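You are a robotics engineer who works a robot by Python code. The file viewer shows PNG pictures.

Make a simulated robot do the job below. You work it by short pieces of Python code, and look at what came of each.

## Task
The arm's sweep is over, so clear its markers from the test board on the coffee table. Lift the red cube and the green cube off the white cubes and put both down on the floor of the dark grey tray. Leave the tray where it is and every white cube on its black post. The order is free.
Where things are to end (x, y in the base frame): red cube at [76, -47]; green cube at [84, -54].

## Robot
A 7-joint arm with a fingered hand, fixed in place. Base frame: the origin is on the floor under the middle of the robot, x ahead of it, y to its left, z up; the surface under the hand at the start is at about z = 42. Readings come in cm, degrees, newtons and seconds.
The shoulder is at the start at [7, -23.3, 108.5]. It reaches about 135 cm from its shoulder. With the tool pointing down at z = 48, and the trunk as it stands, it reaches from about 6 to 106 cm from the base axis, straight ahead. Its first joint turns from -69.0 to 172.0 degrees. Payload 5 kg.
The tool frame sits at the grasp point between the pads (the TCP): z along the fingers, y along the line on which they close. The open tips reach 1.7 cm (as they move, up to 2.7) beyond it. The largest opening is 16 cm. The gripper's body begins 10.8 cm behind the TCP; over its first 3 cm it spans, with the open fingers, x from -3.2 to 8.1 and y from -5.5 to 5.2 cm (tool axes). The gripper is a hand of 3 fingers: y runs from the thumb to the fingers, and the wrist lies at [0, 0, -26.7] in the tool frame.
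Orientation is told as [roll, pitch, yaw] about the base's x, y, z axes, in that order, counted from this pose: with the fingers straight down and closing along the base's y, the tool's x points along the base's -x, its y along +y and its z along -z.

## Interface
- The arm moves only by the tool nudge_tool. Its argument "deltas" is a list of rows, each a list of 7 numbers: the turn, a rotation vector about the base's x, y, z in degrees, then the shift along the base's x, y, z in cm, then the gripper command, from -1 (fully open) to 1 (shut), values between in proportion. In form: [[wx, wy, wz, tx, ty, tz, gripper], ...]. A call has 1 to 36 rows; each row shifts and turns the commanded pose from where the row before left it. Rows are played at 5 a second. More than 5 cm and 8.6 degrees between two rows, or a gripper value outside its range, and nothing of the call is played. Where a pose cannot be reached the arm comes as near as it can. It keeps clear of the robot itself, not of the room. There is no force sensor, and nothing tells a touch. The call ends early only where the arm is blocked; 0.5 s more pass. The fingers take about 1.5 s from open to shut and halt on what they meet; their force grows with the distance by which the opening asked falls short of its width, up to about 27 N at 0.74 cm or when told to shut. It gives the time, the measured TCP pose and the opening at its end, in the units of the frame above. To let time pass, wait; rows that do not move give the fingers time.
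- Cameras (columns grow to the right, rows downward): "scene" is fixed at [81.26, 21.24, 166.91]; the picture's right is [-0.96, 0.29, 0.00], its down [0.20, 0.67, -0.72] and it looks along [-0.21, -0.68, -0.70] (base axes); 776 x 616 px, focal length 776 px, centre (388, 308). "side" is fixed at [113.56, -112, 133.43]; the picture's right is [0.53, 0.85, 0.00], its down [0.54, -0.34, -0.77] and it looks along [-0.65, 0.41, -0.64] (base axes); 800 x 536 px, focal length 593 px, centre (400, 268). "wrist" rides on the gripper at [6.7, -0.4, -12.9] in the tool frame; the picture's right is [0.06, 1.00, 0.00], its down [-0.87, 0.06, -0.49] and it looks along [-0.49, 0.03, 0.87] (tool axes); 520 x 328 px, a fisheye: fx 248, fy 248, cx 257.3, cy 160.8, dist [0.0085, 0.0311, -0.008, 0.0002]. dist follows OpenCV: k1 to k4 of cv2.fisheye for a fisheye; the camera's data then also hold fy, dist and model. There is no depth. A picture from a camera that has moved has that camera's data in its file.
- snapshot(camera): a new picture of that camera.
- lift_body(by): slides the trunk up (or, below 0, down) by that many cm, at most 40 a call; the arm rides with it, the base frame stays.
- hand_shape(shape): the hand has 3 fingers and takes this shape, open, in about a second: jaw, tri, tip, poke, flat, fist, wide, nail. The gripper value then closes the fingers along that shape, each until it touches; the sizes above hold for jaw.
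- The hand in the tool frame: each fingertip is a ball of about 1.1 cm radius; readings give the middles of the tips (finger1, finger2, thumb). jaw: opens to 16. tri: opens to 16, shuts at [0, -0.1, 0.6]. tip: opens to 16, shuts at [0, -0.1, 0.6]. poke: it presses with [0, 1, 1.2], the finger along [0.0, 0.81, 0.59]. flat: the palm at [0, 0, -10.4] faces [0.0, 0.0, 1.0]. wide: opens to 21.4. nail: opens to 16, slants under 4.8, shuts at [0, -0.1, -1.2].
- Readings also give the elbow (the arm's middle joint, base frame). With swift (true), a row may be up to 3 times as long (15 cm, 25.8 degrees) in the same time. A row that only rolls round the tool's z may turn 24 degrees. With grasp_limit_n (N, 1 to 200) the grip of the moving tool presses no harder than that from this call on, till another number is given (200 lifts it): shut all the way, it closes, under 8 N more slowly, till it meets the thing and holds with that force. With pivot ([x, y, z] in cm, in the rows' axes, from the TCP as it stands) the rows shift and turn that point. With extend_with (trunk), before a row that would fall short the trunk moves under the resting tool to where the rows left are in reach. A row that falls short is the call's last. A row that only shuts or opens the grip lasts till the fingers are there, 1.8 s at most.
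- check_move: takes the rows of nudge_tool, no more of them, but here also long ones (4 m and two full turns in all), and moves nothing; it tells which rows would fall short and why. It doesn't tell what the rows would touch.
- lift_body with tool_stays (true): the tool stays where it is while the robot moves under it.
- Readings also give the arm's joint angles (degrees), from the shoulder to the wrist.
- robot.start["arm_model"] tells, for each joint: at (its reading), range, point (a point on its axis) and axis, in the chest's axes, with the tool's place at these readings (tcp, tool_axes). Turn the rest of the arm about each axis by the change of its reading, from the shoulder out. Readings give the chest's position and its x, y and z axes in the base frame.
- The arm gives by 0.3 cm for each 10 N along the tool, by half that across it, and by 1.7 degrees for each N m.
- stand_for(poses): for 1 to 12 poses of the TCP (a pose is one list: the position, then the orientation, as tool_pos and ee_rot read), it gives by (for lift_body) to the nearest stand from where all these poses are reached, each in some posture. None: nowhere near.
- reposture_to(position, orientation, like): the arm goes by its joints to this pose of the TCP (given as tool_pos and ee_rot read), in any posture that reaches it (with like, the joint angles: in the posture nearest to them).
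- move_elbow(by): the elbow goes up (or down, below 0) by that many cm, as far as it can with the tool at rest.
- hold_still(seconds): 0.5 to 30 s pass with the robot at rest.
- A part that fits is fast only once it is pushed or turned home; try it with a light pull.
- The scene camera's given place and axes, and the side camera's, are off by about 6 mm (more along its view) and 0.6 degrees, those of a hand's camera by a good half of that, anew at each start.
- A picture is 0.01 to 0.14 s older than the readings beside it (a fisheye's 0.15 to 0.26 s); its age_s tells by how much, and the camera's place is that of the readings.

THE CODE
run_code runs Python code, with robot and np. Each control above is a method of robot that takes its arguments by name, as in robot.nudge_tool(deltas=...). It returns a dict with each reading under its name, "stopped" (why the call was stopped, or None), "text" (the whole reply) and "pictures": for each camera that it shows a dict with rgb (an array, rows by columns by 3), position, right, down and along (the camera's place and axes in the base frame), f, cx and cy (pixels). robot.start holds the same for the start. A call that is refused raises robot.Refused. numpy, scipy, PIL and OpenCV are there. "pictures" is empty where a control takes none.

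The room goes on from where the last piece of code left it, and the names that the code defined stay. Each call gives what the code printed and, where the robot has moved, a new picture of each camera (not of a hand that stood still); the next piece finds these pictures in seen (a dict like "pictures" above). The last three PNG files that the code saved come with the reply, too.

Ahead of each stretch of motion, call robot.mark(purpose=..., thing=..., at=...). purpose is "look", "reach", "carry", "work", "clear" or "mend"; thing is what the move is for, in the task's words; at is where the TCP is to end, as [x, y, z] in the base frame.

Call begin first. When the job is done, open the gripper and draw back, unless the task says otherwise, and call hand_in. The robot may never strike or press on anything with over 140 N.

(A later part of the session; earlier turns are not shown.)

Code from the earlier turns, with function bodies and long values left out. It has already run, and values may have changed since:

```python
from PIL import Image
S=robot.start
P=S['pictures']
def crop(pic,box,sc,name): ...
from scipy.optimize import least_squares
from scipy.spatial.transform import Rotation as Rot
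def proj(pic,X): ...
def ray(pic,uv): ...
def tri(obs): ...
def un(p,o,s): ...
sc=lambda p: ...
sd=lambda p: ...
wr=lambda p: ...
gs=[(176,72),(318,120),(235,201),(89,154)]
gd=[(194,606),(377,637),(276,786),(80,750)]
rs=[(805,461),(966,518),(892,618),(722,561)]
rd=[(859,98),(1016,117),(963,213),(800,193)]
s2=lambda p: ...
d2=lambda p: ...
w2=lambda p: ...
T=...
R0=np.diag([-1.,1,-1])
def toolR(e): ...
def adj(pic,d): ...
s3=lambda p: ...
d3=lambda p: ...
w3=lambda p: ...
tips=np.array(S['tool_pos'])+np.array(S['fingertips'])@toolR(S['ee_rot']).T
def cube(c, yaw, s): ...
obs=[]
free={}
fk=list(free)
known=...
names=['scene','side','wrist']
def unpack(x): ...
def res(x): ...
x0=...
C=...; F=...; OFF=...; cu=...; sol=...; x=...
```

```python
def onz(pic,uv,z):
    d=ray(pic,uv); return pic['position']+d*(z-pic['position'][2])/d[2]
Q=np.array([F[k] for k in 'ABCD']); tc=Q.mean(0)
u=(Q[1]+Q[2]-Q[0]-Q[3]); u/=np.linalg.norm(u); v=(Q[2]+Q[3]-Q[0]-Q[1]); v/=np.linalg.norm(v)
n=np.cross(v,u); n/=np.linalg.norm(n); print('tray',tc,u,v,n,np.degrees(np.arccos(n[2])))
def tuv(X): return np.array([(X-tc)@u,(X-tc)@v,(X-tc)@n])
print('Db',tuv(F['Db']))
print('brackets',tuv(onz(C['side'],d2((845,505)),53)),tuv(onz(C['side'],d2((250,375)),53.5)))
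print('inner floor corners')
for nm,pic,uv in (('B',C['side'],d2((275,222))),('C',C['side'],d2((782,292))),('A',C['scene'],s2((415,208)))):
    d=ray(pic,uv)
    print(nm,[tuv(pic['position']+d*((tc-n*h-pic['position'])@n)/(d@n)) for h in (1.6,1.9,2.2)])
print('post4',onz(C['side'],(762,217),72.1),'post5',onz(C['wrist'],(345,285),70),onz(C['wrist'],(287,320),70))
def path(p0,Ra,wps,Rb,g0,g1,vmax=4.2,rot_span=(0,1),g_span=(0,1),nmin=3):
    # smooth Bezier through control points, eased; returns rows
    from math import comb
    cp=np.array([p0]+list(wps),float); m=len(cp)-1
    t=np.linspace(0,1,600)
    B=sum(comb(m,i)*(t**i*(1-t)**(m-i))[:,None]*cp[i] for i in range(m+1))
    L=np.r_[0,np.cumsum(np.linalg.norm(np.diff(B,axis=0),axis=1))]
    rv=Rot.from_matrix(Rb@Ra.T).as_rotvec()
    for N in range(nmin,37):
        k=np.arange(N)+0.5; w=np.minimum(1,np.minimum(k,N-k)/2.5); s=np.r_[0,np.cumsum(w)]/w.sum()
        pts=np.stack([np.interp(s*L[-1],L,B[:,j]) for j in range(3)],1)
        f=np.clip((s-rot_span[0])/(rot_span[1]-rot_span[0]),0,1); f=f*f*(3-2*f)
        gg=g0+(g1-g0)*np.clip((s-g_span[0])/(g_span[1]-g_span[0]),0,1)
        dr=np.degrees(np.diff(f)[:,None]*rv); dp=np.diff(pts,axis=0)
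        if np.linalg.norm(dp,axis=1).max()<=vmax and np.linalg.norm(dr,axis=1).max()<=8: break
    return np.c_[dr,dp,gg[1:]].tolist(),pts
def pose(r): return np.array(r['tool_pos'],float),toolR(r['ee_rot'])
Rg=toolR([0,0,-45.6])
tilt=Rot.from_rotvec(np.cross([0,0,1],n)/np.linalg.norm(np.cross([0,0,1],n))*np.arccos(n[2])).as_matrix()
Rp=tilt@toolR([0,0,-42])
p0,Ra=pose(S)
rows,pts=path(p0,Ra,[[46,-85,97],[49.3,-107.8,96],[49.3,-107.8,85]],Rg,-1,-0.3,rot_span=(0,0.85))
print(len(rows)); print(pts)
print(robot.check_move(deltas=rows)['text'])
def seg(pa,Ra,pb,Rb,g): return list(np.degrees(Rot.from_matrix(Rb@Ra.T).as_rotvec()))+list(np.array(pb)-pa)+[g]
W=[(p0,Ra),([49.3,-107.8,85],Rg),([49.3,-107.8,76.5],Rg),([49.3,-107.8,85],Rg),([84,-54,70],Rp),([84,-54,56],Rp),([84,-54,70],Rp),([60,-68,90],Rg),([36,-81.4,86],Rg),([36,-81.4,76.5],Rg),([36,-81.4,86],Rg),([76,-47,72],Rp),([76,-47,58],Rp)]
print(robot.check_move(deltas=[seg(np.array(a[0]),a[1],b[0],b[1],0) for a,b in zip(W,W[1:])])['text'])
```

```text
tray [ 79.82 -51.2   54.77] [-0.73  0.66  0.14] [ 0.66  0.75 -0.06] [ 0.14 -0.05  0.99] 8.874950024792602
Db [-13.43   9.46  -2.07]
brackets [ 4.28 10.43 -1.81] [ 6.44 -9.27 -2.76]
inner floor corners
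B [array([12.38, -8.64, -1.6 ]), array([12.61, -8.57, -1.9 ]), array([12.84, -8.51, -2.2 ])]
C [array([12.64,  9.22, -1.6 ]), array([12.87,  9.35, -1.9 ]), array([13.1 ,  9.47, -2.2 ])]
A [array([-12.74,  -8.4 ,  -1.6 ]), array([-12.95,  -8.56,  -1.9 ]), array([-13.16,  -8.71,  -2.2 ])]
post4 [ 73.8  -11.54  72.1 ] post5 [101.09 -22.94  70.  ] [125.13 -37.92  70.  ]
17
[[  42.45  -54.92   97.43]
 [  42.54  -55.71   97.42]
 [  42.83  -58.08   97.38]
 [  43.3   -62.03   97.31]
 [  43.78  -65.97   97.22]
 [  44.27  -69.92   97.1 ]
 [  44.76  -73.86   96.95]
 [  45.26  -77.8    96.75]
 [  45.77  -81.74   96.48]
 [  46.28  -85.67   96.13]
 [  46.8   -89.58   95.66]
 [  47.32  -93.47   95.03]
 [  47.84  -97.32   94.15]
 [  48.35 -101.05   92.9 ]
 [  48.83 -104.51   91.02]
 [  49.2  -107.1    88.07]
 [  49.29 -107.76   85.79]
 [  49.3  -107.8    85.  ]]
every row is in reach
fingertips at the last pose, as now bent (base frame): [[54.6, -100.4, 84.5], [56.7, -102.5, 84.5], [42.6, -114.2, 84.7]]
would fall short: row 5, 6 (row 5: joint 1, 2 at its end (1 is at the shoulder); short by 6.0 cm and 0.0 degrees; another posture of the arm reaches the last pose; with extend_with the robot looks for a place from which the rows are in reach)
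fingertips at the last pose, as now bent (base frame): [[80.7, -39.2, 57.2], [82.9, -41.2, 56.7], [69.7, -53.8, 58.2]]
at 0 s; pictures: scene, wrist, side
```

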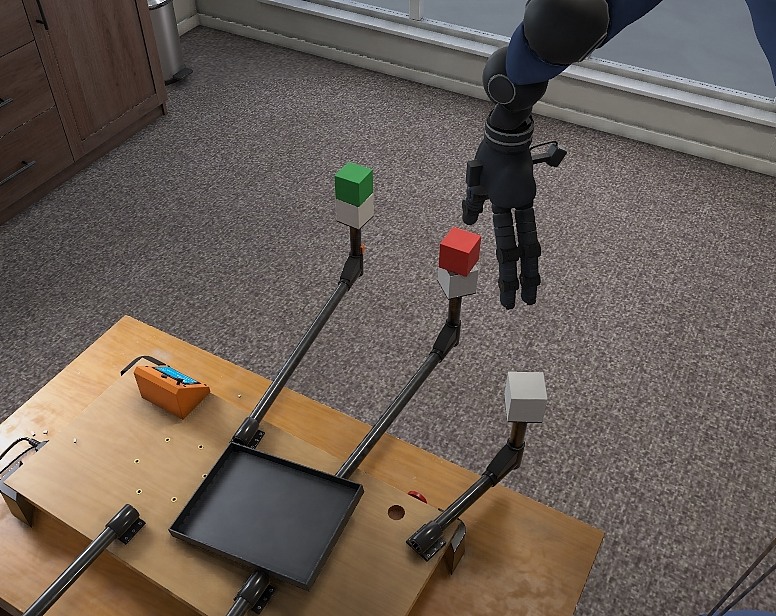

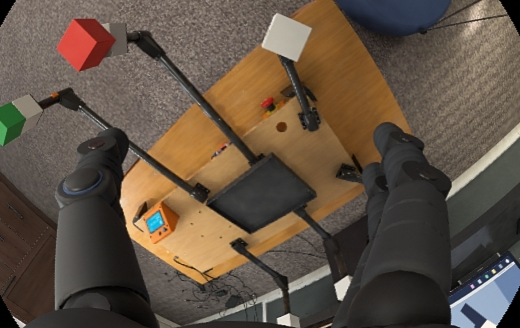

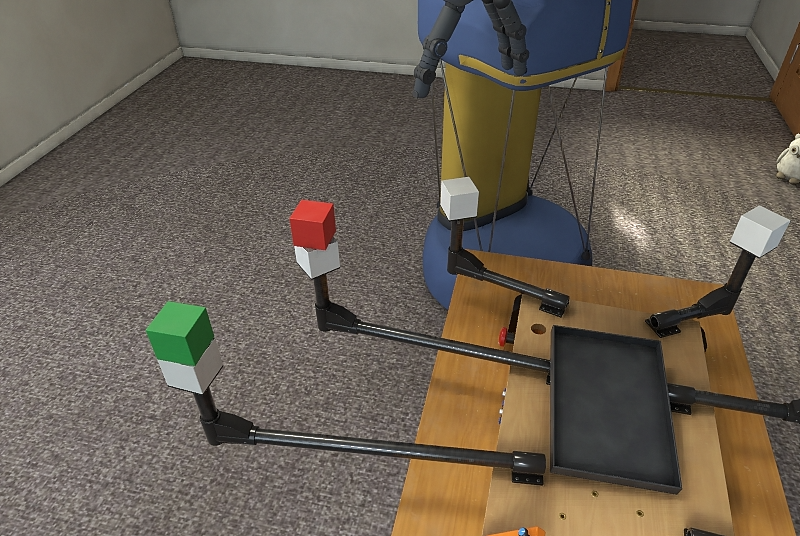

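```python
AM=S['arm_model']; q0=np.array(AM['at']); rng=np.array(AM['range']); AP=np.array(AM['point']); AX=np.array(AM['axis']); AX/=np.linalg.norm(AX,axis=1)[:,None]
CH=np.array(S['chest position']); CA=np.array(S['chest axes']).T
def fkin(q,dz=0):
    Rm=np.eye(3); t=np.zeros(3); pts=[]
    for i in range(7):
        pts.append(Rm@AP[i]+t)
        Ri=Rot.from_rotvec(AX[i]*np.radians(q[i]-q0[i])).as_matrix()
        t=Rm@(AP[i]-Ri@AP[i])+t; Rm=Rm@Ri
    o=CH+[0,0,dz]
    return CA@(Rm@np.array(AM['tcp'])+t)+o, CA@Rm@np.array(AM['tool_axes']).T, np.array(pts)@CA.T+o
def ik(p,Rm,qi,dz=0,w=0.003):
    def f(q):
        a,b,_=fkin(q,dz); return np.r_[a-p,np.degrees(Rot.from_matrix(b@Rm.T).as_rotvec()),w*(q-qi)]
    s=least_squares(f,np.clip(qi,rng[:,0]+.1,rng[:,1]-.1),bounds=(rng[:,0],rng[:,1])); return s.x,np.linalg.norm(s.fun[:6])
rs_=np.random.default_rng(0)
for nm,p,Rm in (('g',[49.3,-107.8,85],Rg),('gp',[84,-54,56],Rp),('r',[36,-81.4,85],Rg),('rp',[76,-47,58],Rp)):
    out=[]
    for i in range(40):
        q,e=ik(np.array(p),Rm,rs_.uniform(rng[:,0],rng[:,1]))
        if e<0.1: out.append(np.r_[q,fkin(q)[2][3]])
    out=np.array(out); print(nm); print(np.round(out[np.argsort(out[:,0])][::2]))
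for dz in (0,-8,-12,-16,-20,-25,-30):
    W2=[W[0]]+[(np.array(a)-[0,0,dz],b) for a,b in W[1:]]
    print(dz,robot.check_move(deltas=[seg(np.array(a[0]),a[1],b[0],b[1],0) for a,b in zip(W2,W2[1:])])['text'].split('\n')[0])
```

```text
g
[[-44. 135. -60.  63.  36.  54.  99.  34. -65. 134.]
 [-32. 130. -44.  66. -10.  57.  65.  27. -68. 136.]
 [-30. 129. -40.  65. -21.  56.  57.  26. -69. 136.]
 [-29. 127. -37.  64. -30.  55.  51.  25. -70. 135.]
 [-27. 114.  -7.  53. -73.  38.  19.  20. -75. 126.]
 [112.  44.  96.  48.  84.  27. 133.  42. -65. 122.]
 [139.  45. 124.  65.  26.  56.  91.  33. -66. 135.]
 [152.  55. 147.  63. -37.  54.  45.  24. -70. 134.]]
gp
[[  81.   46.  -95.   60.  -84.    5.   55.   48.  -61.  101.]
 [  81.   46.  -95.   60.  -84.    5.   55.   48.  -61.  101.]
 [  81.   46.  -95.   60.  -84.    5.   55.   48.  -61.  101.]
 [  83.   -3.  101.   60.   84.    5.  165.   63.  -24.  101.]
 [  83.   -3.  101.   60.   84.    5.  165.   63.  -24.  101.]
 [  85.   46. -105.   61.  -80.   11.   58.   49.  -61.  104.]
 [  90.   45. -114.   63.  -75.   16.   60.   49.  -61.  107.]
 [ 103.   38. -147.   69.  -52.   33.   75.   52.  -56.  116.]
 [ 104.    8.  147.   71.   40.   38.  138.   61.  -33.  119.]
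 [ 104.    8.  147.   71.   40.   38.  138.   61.  -33.  119.]
 [ 104.    8.  147.   71.   40.   38.  138.   61.  -33.  119.]]
r
[[ -5. 144. -53. 114. -20.  32.  65.  13. -59. 152.]
 [  4. 138. -50. 114. -34.  30.  60.   6. -63. 148.]
 [  7. 136. -49. 113. -39.  29.  59.   5. -64. 147.]
 [ 19. 128. -46. 112. -56.  25.  54.  -1. -69. 140.]
 [ 22. 127. -46. 112. -59.  24.  53.  -2. -70. 139.]
 [ 47. 114. -51. 110. -84.  15.  48.  -6. -76. 124.]
 [107.  18.  85. 110.  84.  15.  97.  57. -44. 124.]
 [125.  18.  97. 112.  60.  24.  92.  50. -44. 138.]
 [157.  26. 117. 114.  11.  32.  76.  28. -51. 153.]
 [170.  33. 124. 114. -11.  32.  68.  17. -56. 153.]]
rp
[[ -66.  143.   22.   89.  -41.   28.   91.   50.  -56.  124.]
 [ -66.  143.   22.   89.  -41.   28.   90.   50.  -56.  124.]
 [  81.   53.  -94.   83.  -84.    3.   71.   43.  -66.  103.]
 [  81.   53.  -94.   83.  -84.    3.   71.   43.  -66.  103.]
 [  85.  -15.  100.   83.   84.    3.  155.   62.  -12.  103.]
 [  85.  -15.  100.   83.   84.    3.  155.   62.  -12.  103.]
 [ 109.   43. -146.   88.  -52.   23.   84.   48.  -60.  120.]
 [ 110.   42. -147.   88.  -51.   24.   85.   48.  -60.  120.]
 [ 111.    1.  147.   90.   36.   29.  133.   61.  -26.  125.]
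 [ 111.    1.  147.   90.   36.   29.  133.   61.  -26.  125.]]
0 would fall short: row 5, 6 (row 5: joint 1, 2 at its end (1 is at the shoulder); short by 6.0 cm and 0.0 degrees; another posture of the arm reaches the last pose; with extend_with the robot looks for a place from which the rows are in reach)
-8 every row is in reach
-12 every row is in reach
-16 every row is in reach
-20 every row is in reach
-25 every row is in reach
-30 would fall short: row 4 (row 4: joint 2, 5 at its end (1 is at the shoulder); short by 1.2 cm and 1.0 degrees; another posture of the arm reaches the last pose; with extend_with the robot looks for a place from which the rows are in reach)
at 0 s; pictures: scene, wrist, side
```

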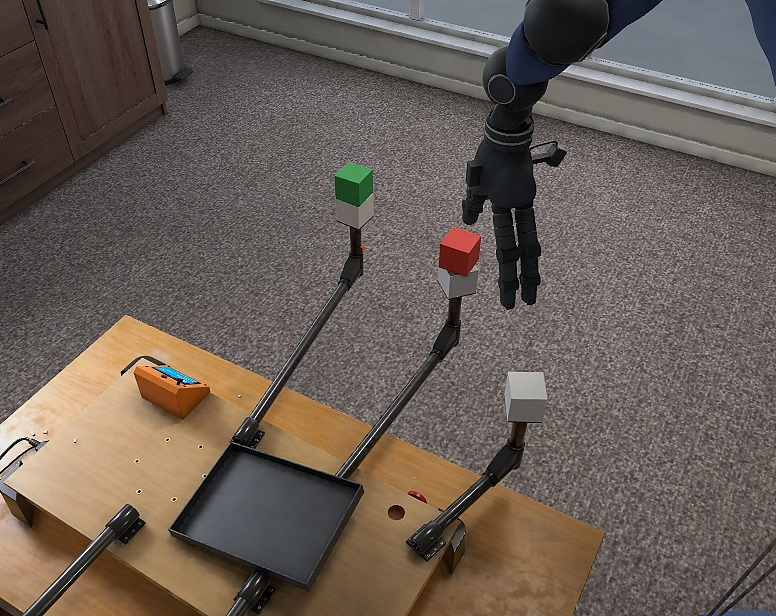

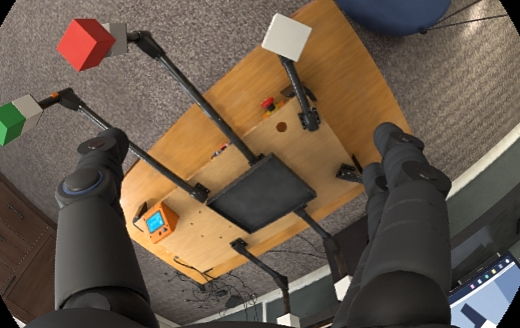

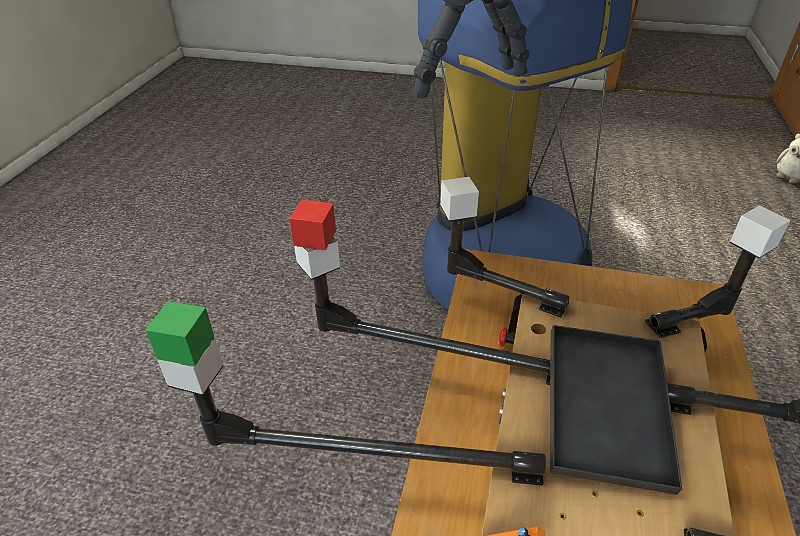

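```python
def show(r):
    for k in ('stopped','time_s','tool_pos','ee_rot','grip_width','fingertips','joint angles','elbow'): print(k,r.get(k))
rows,pts=path(p0,Ra,[[49.3,-107.8,98.5]],Rg,-1,-0.3,rot_span=(0,1),g_span=(0.2,0.9))
print(robot.check_move(deltas=rows)['text'])
robot.mark(purpose='reach',thing='green cube',at=[49.3,-107.8,76.5])
r1=robot.nudge_tool(deltas=rows); show(r1)
if r1['stopped'] is None and np.linalg.norm(np.array(r1['tool_pos'])-[49.3,-107.8,98.5])<1.0:
    r=robot.lift_body(by=-15); show(r)
```

```text
every row is in reach
fingertips at the last pose, as now bent (base frame): [[54.6, -100.4, 98.0], [56.7, -102.5, 98.0], [42.6, -114.2, 98.2]]
stopped None
time_s 4.5
tool_pos [49.19, -107.54, 98.64]
ee_rot [-0.2, -0.4, -45.3]
grip_width 10.22
fingertips [[1.43, 6.22, 0.62], [-1.46, 6.18, 0.62], [-0.07, -6.41, 0.52]]
joint angles [-22.4, 126.3, -23.2, 53.7, -69.1, 54.8, 20.1]
elbow [22.12, -69.5, 136.72]
stopped None
time_s 6.7
tool_pos [49.08, -107.71, 83.73]
ee_rot [-0.1, -0.2, -45.4]
grip_width 10.22
fingertips [[1.43, 6.22, 0.62], [-1.46, 6.18, 0.62], [-0.07, -6.41, 0.52]]
joint angles [-22.7, 126.4, -23.7, 53.7, -68.4, 55.2, 20.4]
elbow [22.52, -69.05, 121.82]
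at 7 s; pictures: scene, wrist, side
```

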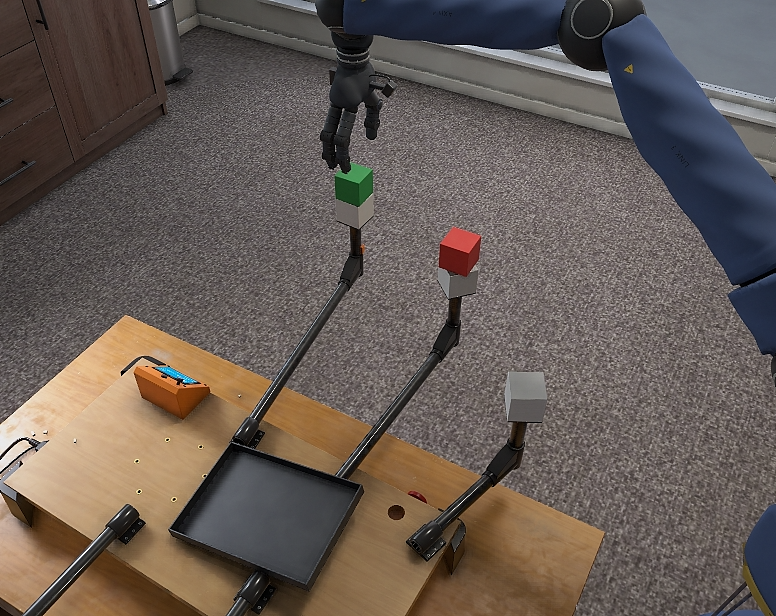

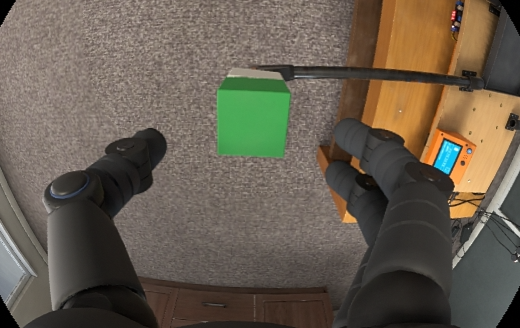

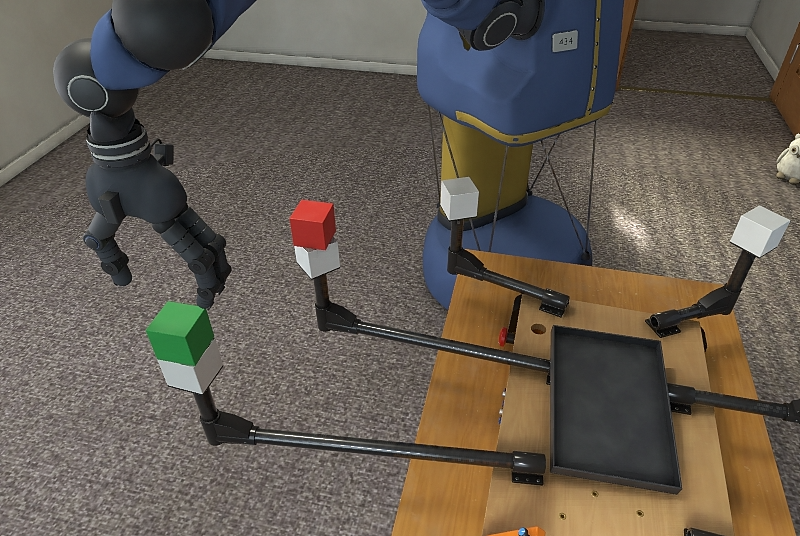

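```python
def wadj(pic):
    # carry the start's wrist correction along with the hand
    A0=np.stack([P['wrist'][k] for k in ('right','down','along')],1); A1=np.stack([pic[k] for k in ('right','down','along')],1)
    M=A1@A0.T
    return adj(pic,np.r_[M@x[12:15],M@x[15:18]])
def overlay(pic,cam,pts,box,s,name):
    from PIL import ImageDraw
    im=Image.fromarray(pic['rgb']).crop(box); im=im.resize((im.width*s,im.height*s),Image.BICUBIC); d=ImageDraw.Draw(im)
    for uv in proj(cam,pts):
        a=(uv+OFF-np.array(box[:2]))*s; d.ellipse([a[0]-3,a[1]-3,a[0]+3,a[1]+3],outline='yellow')
    im.save(name)
p,Rm=pose(r); tp=p+np.array(r['fingertips'])@Rm.T
overlay(seen['wrist'],wadj(seen['wrist']),np.vstack([cu['g'],tp]),(120,50,380,210),5,'a.png')
overlay(seen['side'],C['side'],np.vstack([cu['g'],tp]),(80,220,250,400),5,'b.png')
overlay(seen['scene'],C['scene'],np.vstack([cu['g'],tp]),(300,100,400,230),7,'c.png')
```

```text
at 7 s; pictures: a.png, b.png, c.png
```

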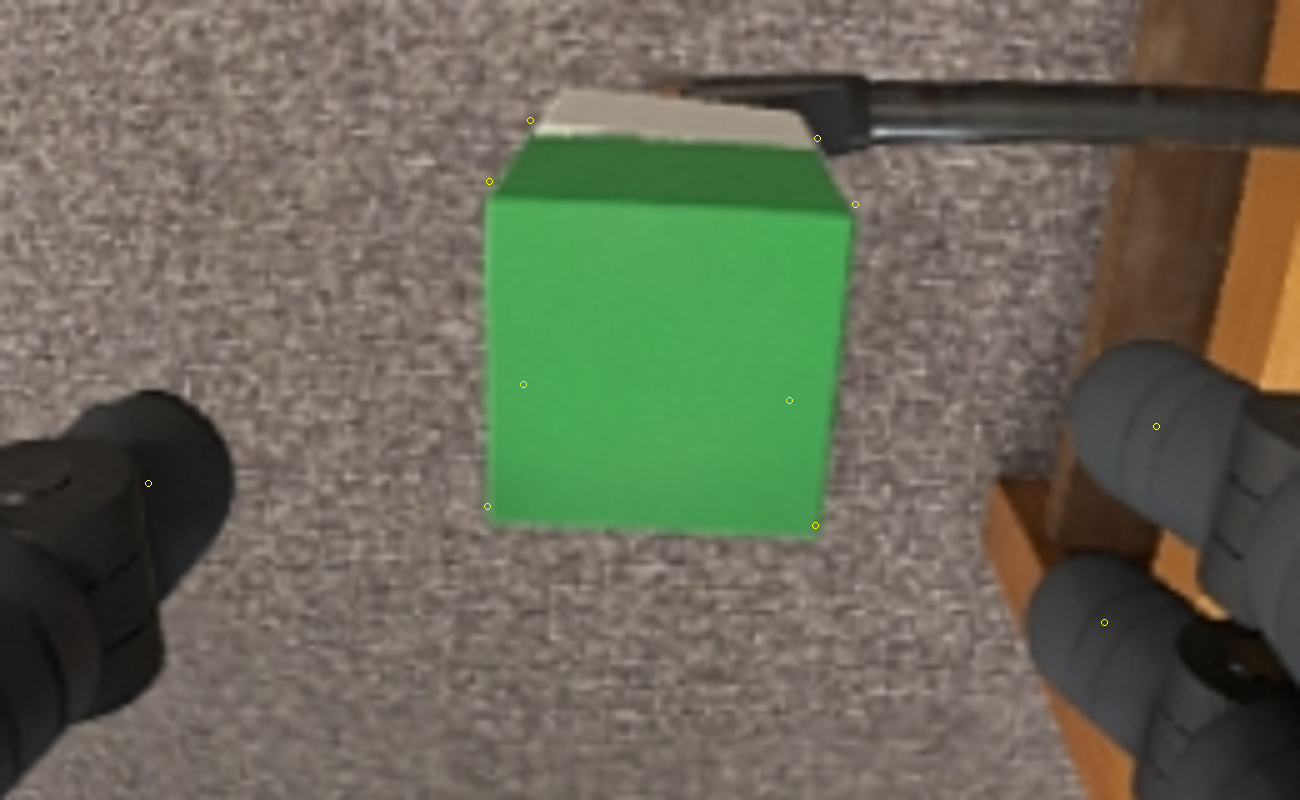

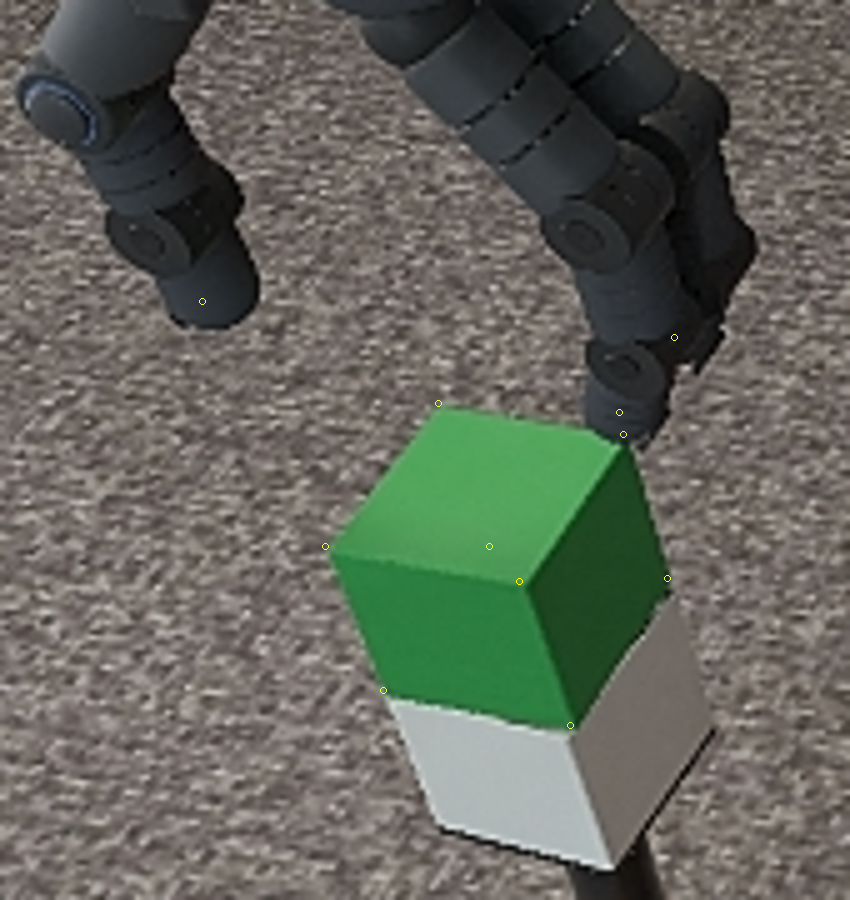

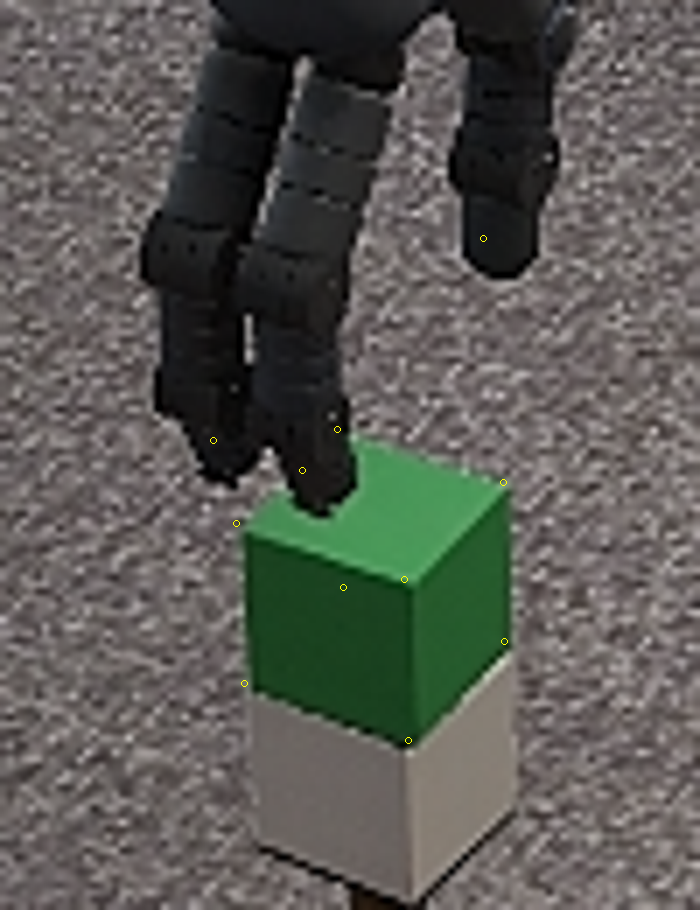

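```python
p,Rm=pose(r)
rows,pts=path(p,Rm,[[49.33,-107.9,80],[49.33,-107.9,75.8]],Rg,-0.3,-0.1,vmax=2.2,rot_span=(0,0.5))
rows.append([0,0,0,0,0,0,-0.1])
robot.mark(purpose='reach',thing='green cube',at=[49.33,-107.9,75.8])
r=robot.nudge_tool(deltas=rows); show(r)
if r['stopped'] is None and np.linalg.norm(np.array(r['tool_pos'])-[49.33,-107.9,75.8])<0.45:
    r=robot.nudge_tool(deltas=[[0,0,0,0,0,0,1]],grasp_limit_n=14); show(r)
```

```text
stopped None
time_s 8.6
tool_pos [49.56, -107.81, 75.71]
ee_rot [0.3, 0.1, -45.8]
grip_width 8.79
fingertips [[1.55, 5.38, 0.58], [-1.49, 5.39, 0.58], [-0.02, -5.54, 0.47]]
joint angles [-23.3, 121.5, -20.1, 56.5, -65.4, 48.9, 24.7]
elbow [21.54, -71.87, 117.98]
stopped None
time_s 11.4
tool_pos [49.36, -107.8, 75.74]
ee_rot [0.3, 0.1, -45.8]
grip_width 5.3
fingertips [[1.51, 3.75, 0.53], [-1.5, 3.8, 0.53], [0.03, -3.79, 0.49]]
joint angles [-23.3, 121.5, -20.2, 56.5, -65.4, 48.9, 24.7]
elbow [21.54, -71.87, 117.98]
at 11 s; pictures: scene, wrist, side
```

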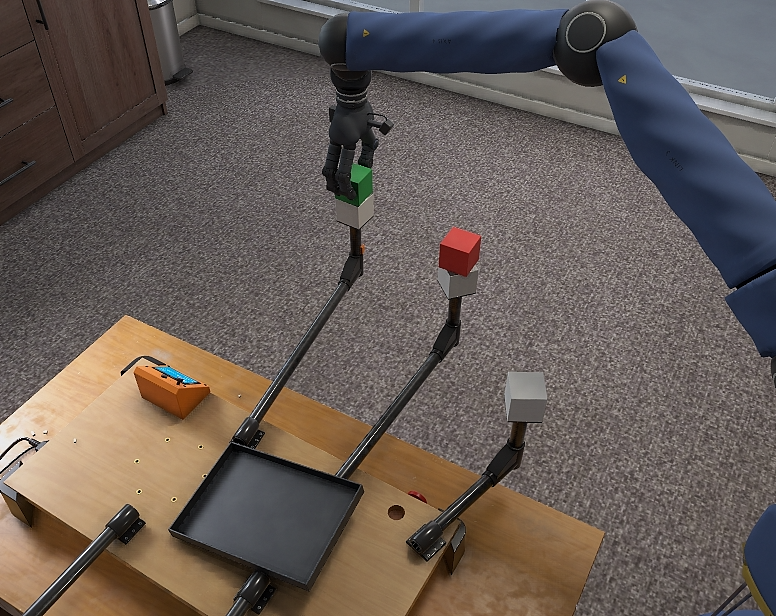

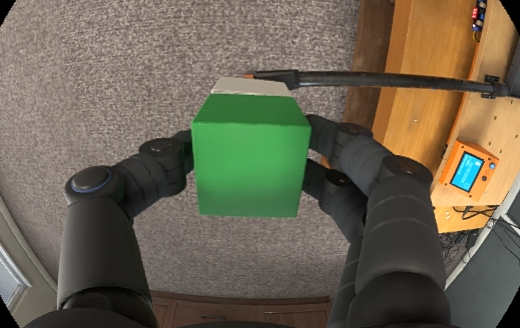

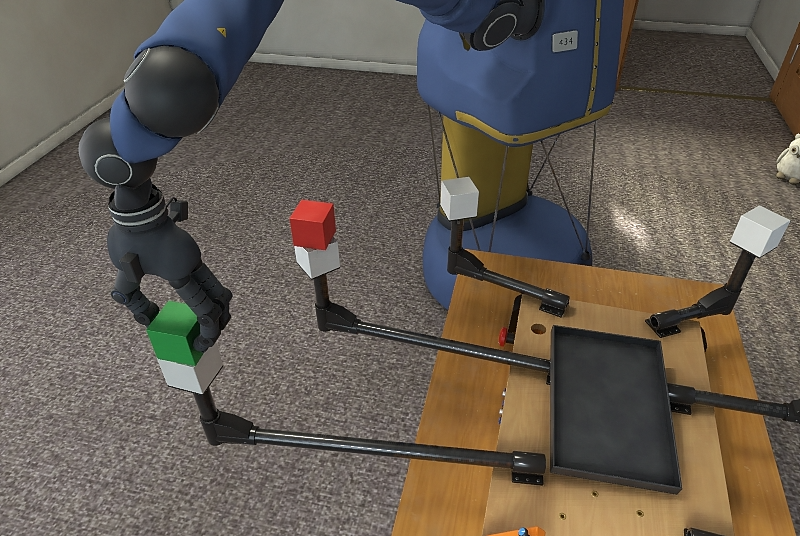

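```python
Hfloor=1.85
def place_pose(xy,below):
    c=np.array([xy[0],xy[1],0.]); c[2]=tc[2]+(-Hfloor+2.82-(c[:2]-tc[:2])@n[:2])/n[2]
    return c+(below-2.82)*n
gp=place_pose([84,-54],3.5); print(gp)
wg0=seen['wrist']; pg0,Rg0=pose(r)
p,Rm=pose(r)
pre=gp+4.0*n
rows,pts=path(p,Rm,[p+[0,0,12],p+[0,0,14],pre+[-8,-12,24],pre+16*n,pre],Rp,1,1,vmax=4.2,rot_span=(0.15,0.85))
print(pts)
c=robot.check_move(deltas=rows); print(c['text'])
if c['text'].startswith('every row'):
    robot.mark(purpose='carry',thing='green cube',at=gp.tolist())
    r=robot.nudge_tool(deltas=rows); show(r)
```

```text
[ 84.1  -54.04  55.66]
[[  49.36 -107.8    75.74]
 [  49.36 -107.8    76.58]
 [  49.42 -107.71   79.08]
 [  50.26 -106.44   82.88]
 [  52.29 -103.41   84.82]
 [  54.59  -99.99   85.44]
 [  56.93  -96.53   85.5 ]
 [  59.28  -93.09   85.26]
 [  61.62  -89.66   84.8 ]
 [  63.96  -86.25   84.18]
 [  66.28  -82.87   83.42]
 [  68.6   -79.52   82.52]
 [  70.9   -76.19   81.47]
 [  73.18  -72.9    80.27]
 [  75.43  -69.67   78.88]
 [  77.62  -66.5    77.27]
 [  79.73  -63.44   75.37]
 [  81.69  -60.54   73.09]
 [  83.37  -57.94   70.29]
 [  84.54  -55.89   66.87]
 [  84.94  -54.64   62.92]
 [  84.79  -54.3    60.44]
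 [  84.68  -54.25   59.61]]
every row is in reach
fingertips at the last pose, as now bent (base frame): [[86.0, -50.5, 59.0], [88.3, -52.4, 58.5], [82.1, -57.1, 59.3]]
stopped None
time_s 17.0
tool_pos [84.91, -54.4, 59.76]
ee_rot [-3.6, 8.1, -42.3]
grip_width 5.26
fingertips [[1.51, 3.75, 0.53], [-1.5, 3.8, 0.53], [0.03, -3.79, 0.49]]
joint angles [-59.5, 143.7, 25.7, 74.4, -58.1, 41.2, 74.2]
elbow [48.64, -55.18, 113.95]
at 17 s; pictures: scene, wrist, side
```

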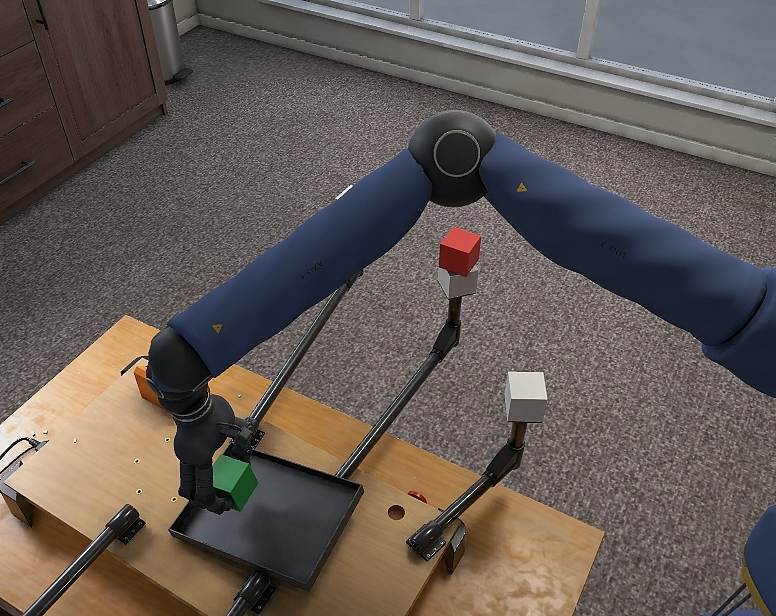

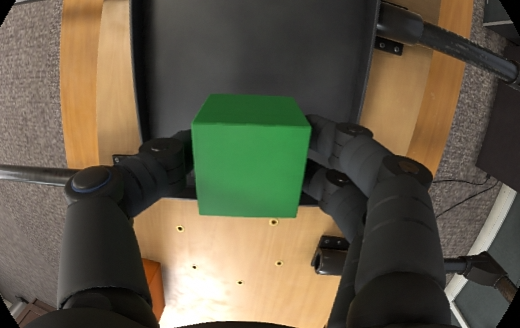

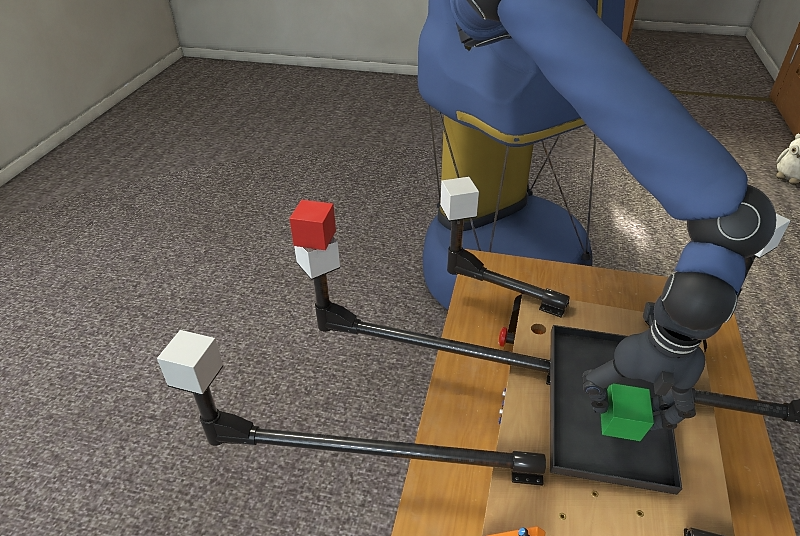

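```python
def overlay(pic,cam,pts,box,s,name):
    from PIL import ImageDraw
    im=Image.fromarray(pic['rgb']).crop(box); im=im.resize((im.width*s,im.height*s),Image.BICUBIC)
    im=im.point(lambda t:int(255*(t/255)**0.7)); d=ImageDraw.Draw(im)
    for uv in proj(cam,pts):
        a=(uv-OFF-np.array(box[:2]))*s; d.ellipse([a[0]-3,a[1]-3,a[0]+3,a[1]+3],outline='yellow')
    im.save(name)
p,Rm=pose(r)
loc=(cu['g']+[0.06,-0.1,0]-pg0)@Rg0
now=loc@Rm.T+p
print(np.array([tuv(a) for a in now]))
fl=np.array([tc+a*12.9*u+b*9.0*v-Hfloor*n for a in (-1,1) for b in (-1,1)])
overlay(seen['side'],C['side'],np.vstack([now,Q,fl]),(540,315,700,505),6,'a.png')
overlay(seen['scene'],C['scene'],np.vstack([now,Q,fl]),(160,420,370,600),6,'b.png')
ed=np.array([Q[i]+(Q[(i+1)%4]-Q[i])*t for i in range(4) for t in np.linspace(0,1,8)])
overlay(seen['wrist'],wadj(seen['wrist']),np.vstack([now,ed,F['i1'],F['i2'],F['i3']]),(110,0,400,300),4,'c.png')
```

```text
[[-2.36  3.47  7.94]
 [-2.35 -2.16  7.99]
 [-7.99 -2.17  8.01]
 [-7.99  3.46  7.96]
 [-2.38  3.41  2.31]
 [-2.38 -2.22  2.36]
 [-8.01 -2.22  2.38]
 [-8.02  3.41  2.33]]
at 17 s; pictures: a.png, b.png, c.png
```

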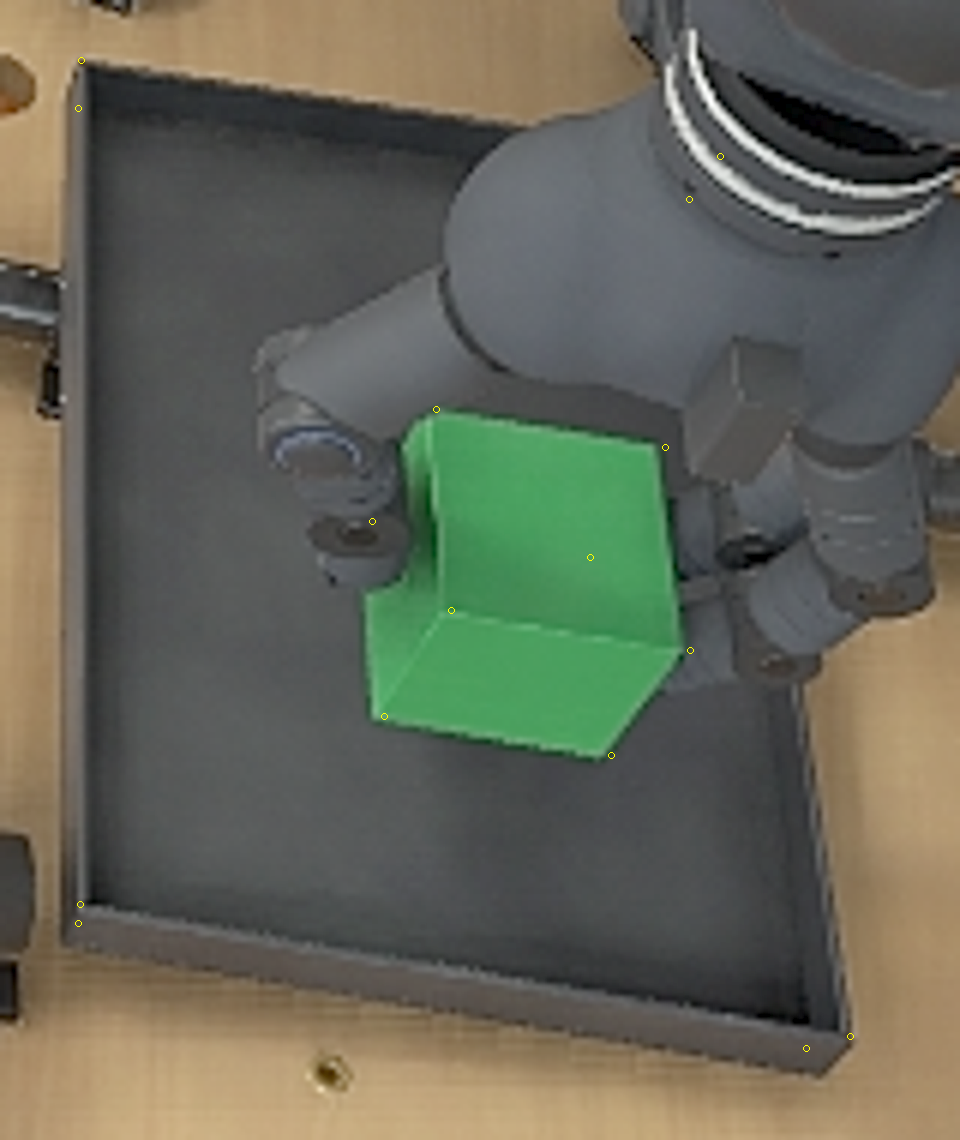

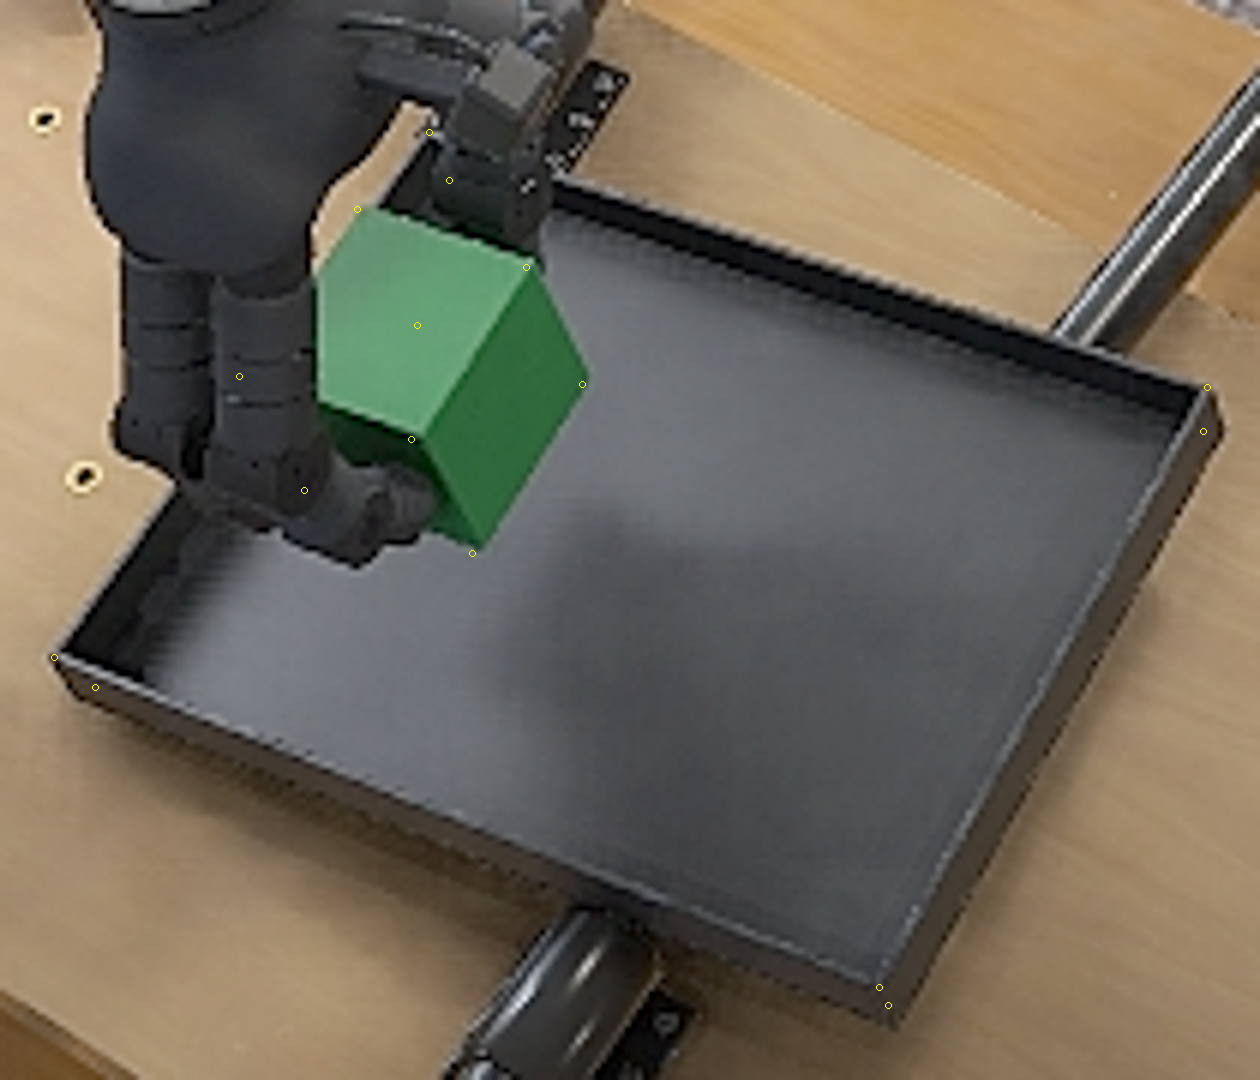

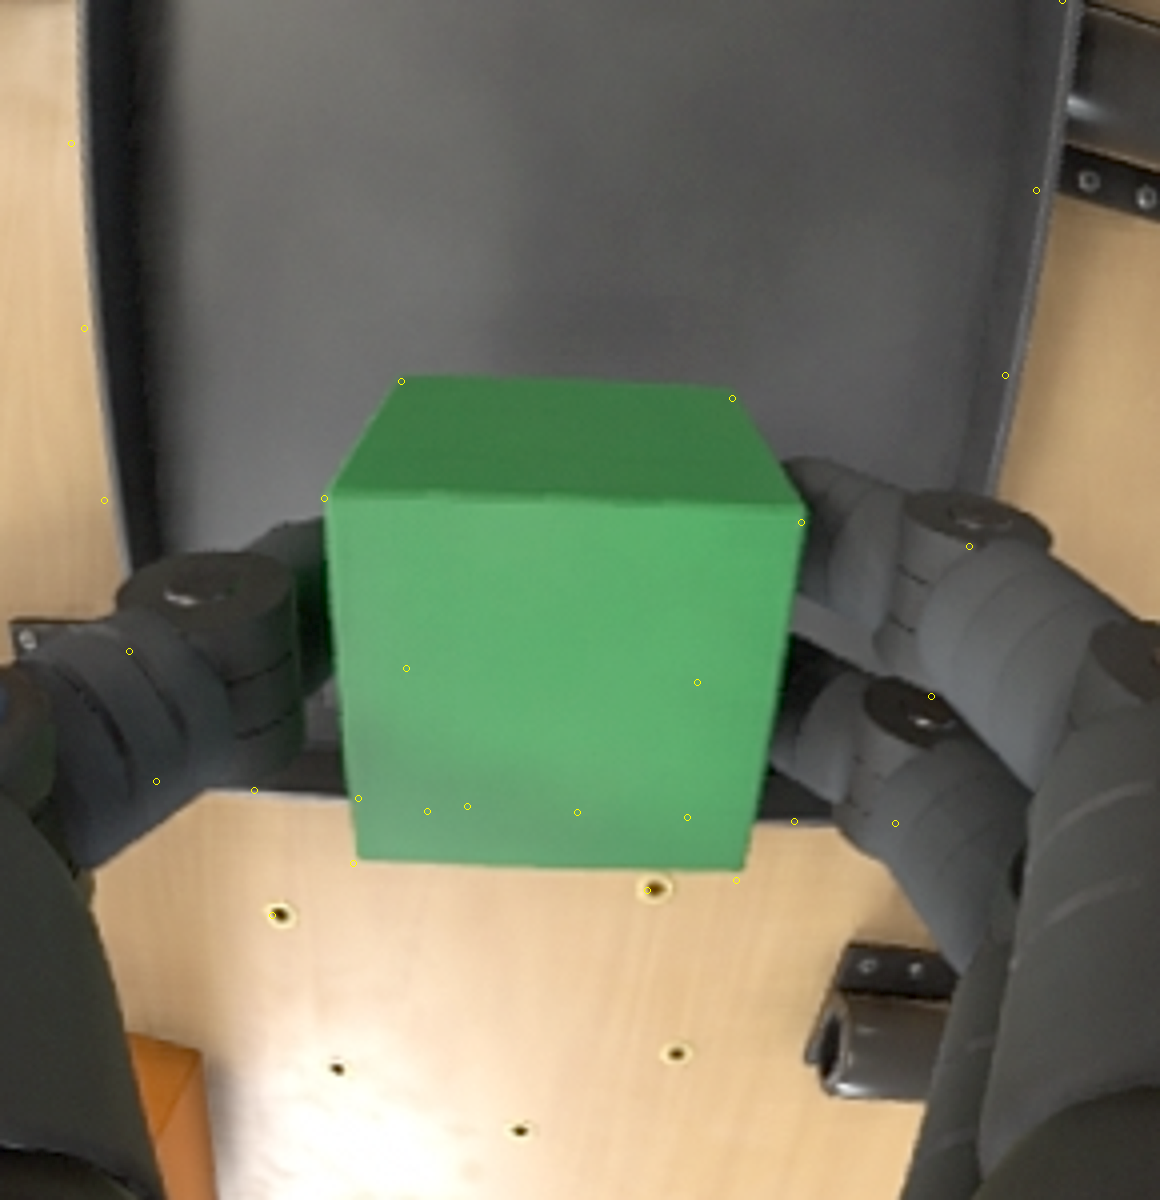

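```python
p,Rm=pose(r)
d=gp-p
rows=[[0,0,0,*(d*f),1] for f in (0.18,0.28,0.24,0.15,0.09,0.06)]
c=robot.check_move(deltas=rows); print(c['text'])
if c['text'].startswith('every row'):
    robot.mark(purpose='carry',thing='green cube',at=gp.tolist())
    r=robot.nudge_tool(deltas=rows); show(r)
```

```text
every row is in reach
fingertips at the last pose, as now bent (base frame): [[85.2, -50.1, 54.9], [87.4, -52.1, 54.4], [81.3, -56.7, 55.2]]
stopped None
time_s 18.5
tool_pos [83.87, -54.0, 55.7]
ee_rot [-3.3, 8.2, -42.3]
grip_width 5.26
fingertips [[1.51, 3.75, 0.53], [-1.5, 3.8, 0.53], [0.03, -3.79, 0.49]]
joint angles [-62.0, 142.5, 26.5, 75.7, -55.9, 38.6, 75.8]
elbow [48.55, -56.59, 112.0]
at 19 s; pictures: scene, wrist, side
```

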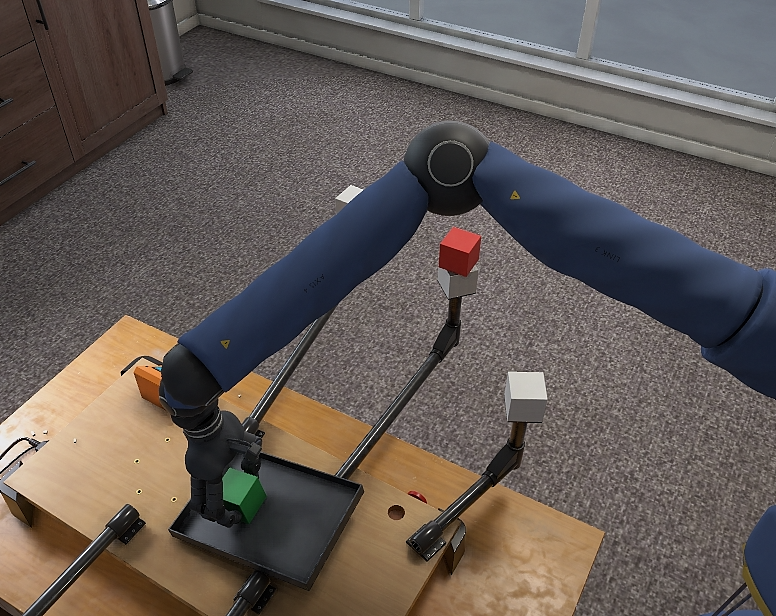

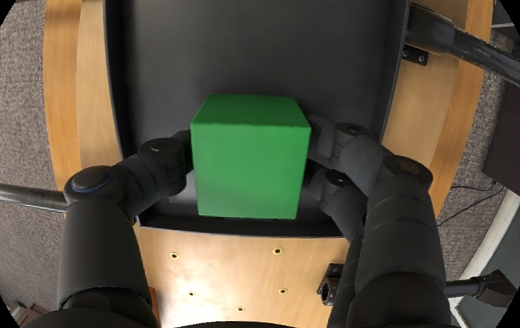

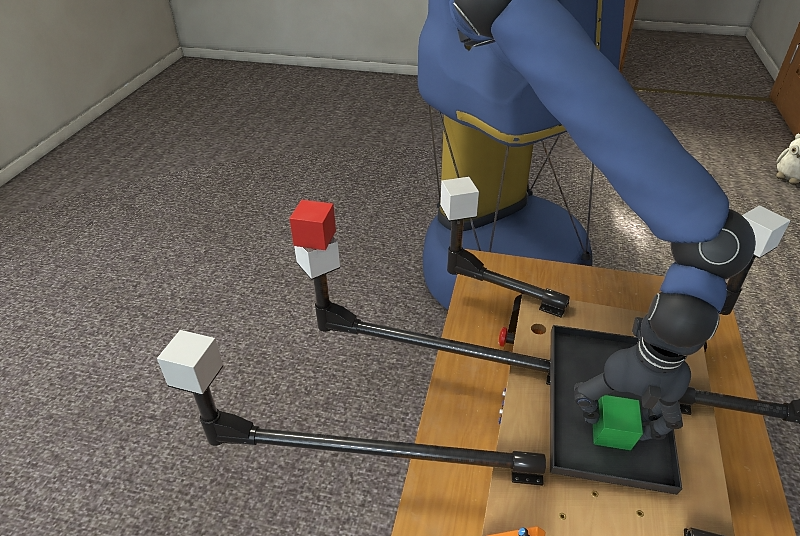

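```python
p,Rm=pose(r)
now=loc@Rm.T+p
print(np.array([tuv(a) for a in now]))
overlay(seen['side'],C['side'],np.vstack([now,Q]),(540,315,700,505),6,'a.png')
overlay(seen['scene'],C['scene'],np.vstack([now,Q]),(160,420,370,600),6,'b.png')
overlay(seen['wrist'],wadj(seen['wrist']),np.vstack([now,ed,F['i1'],F['i2'],F['i3']]),(110,0,400,300),4,'c.png')
```

```text
[[-1.92  3.3   3.77]
 [-1.91 -2.34  3.8 ]
 [-7.54 -2.34  3.81]
 [-7.55  3.29  3.79]
 [-1.93  3.27 -1.86]
 [-1.92 -2.36 -1.83]
 [-7.55 -2.36 -1.82]
 [-7.56  3.27 -1.85]]
at 19 s; pictures: a.png, b.png, c.png
```

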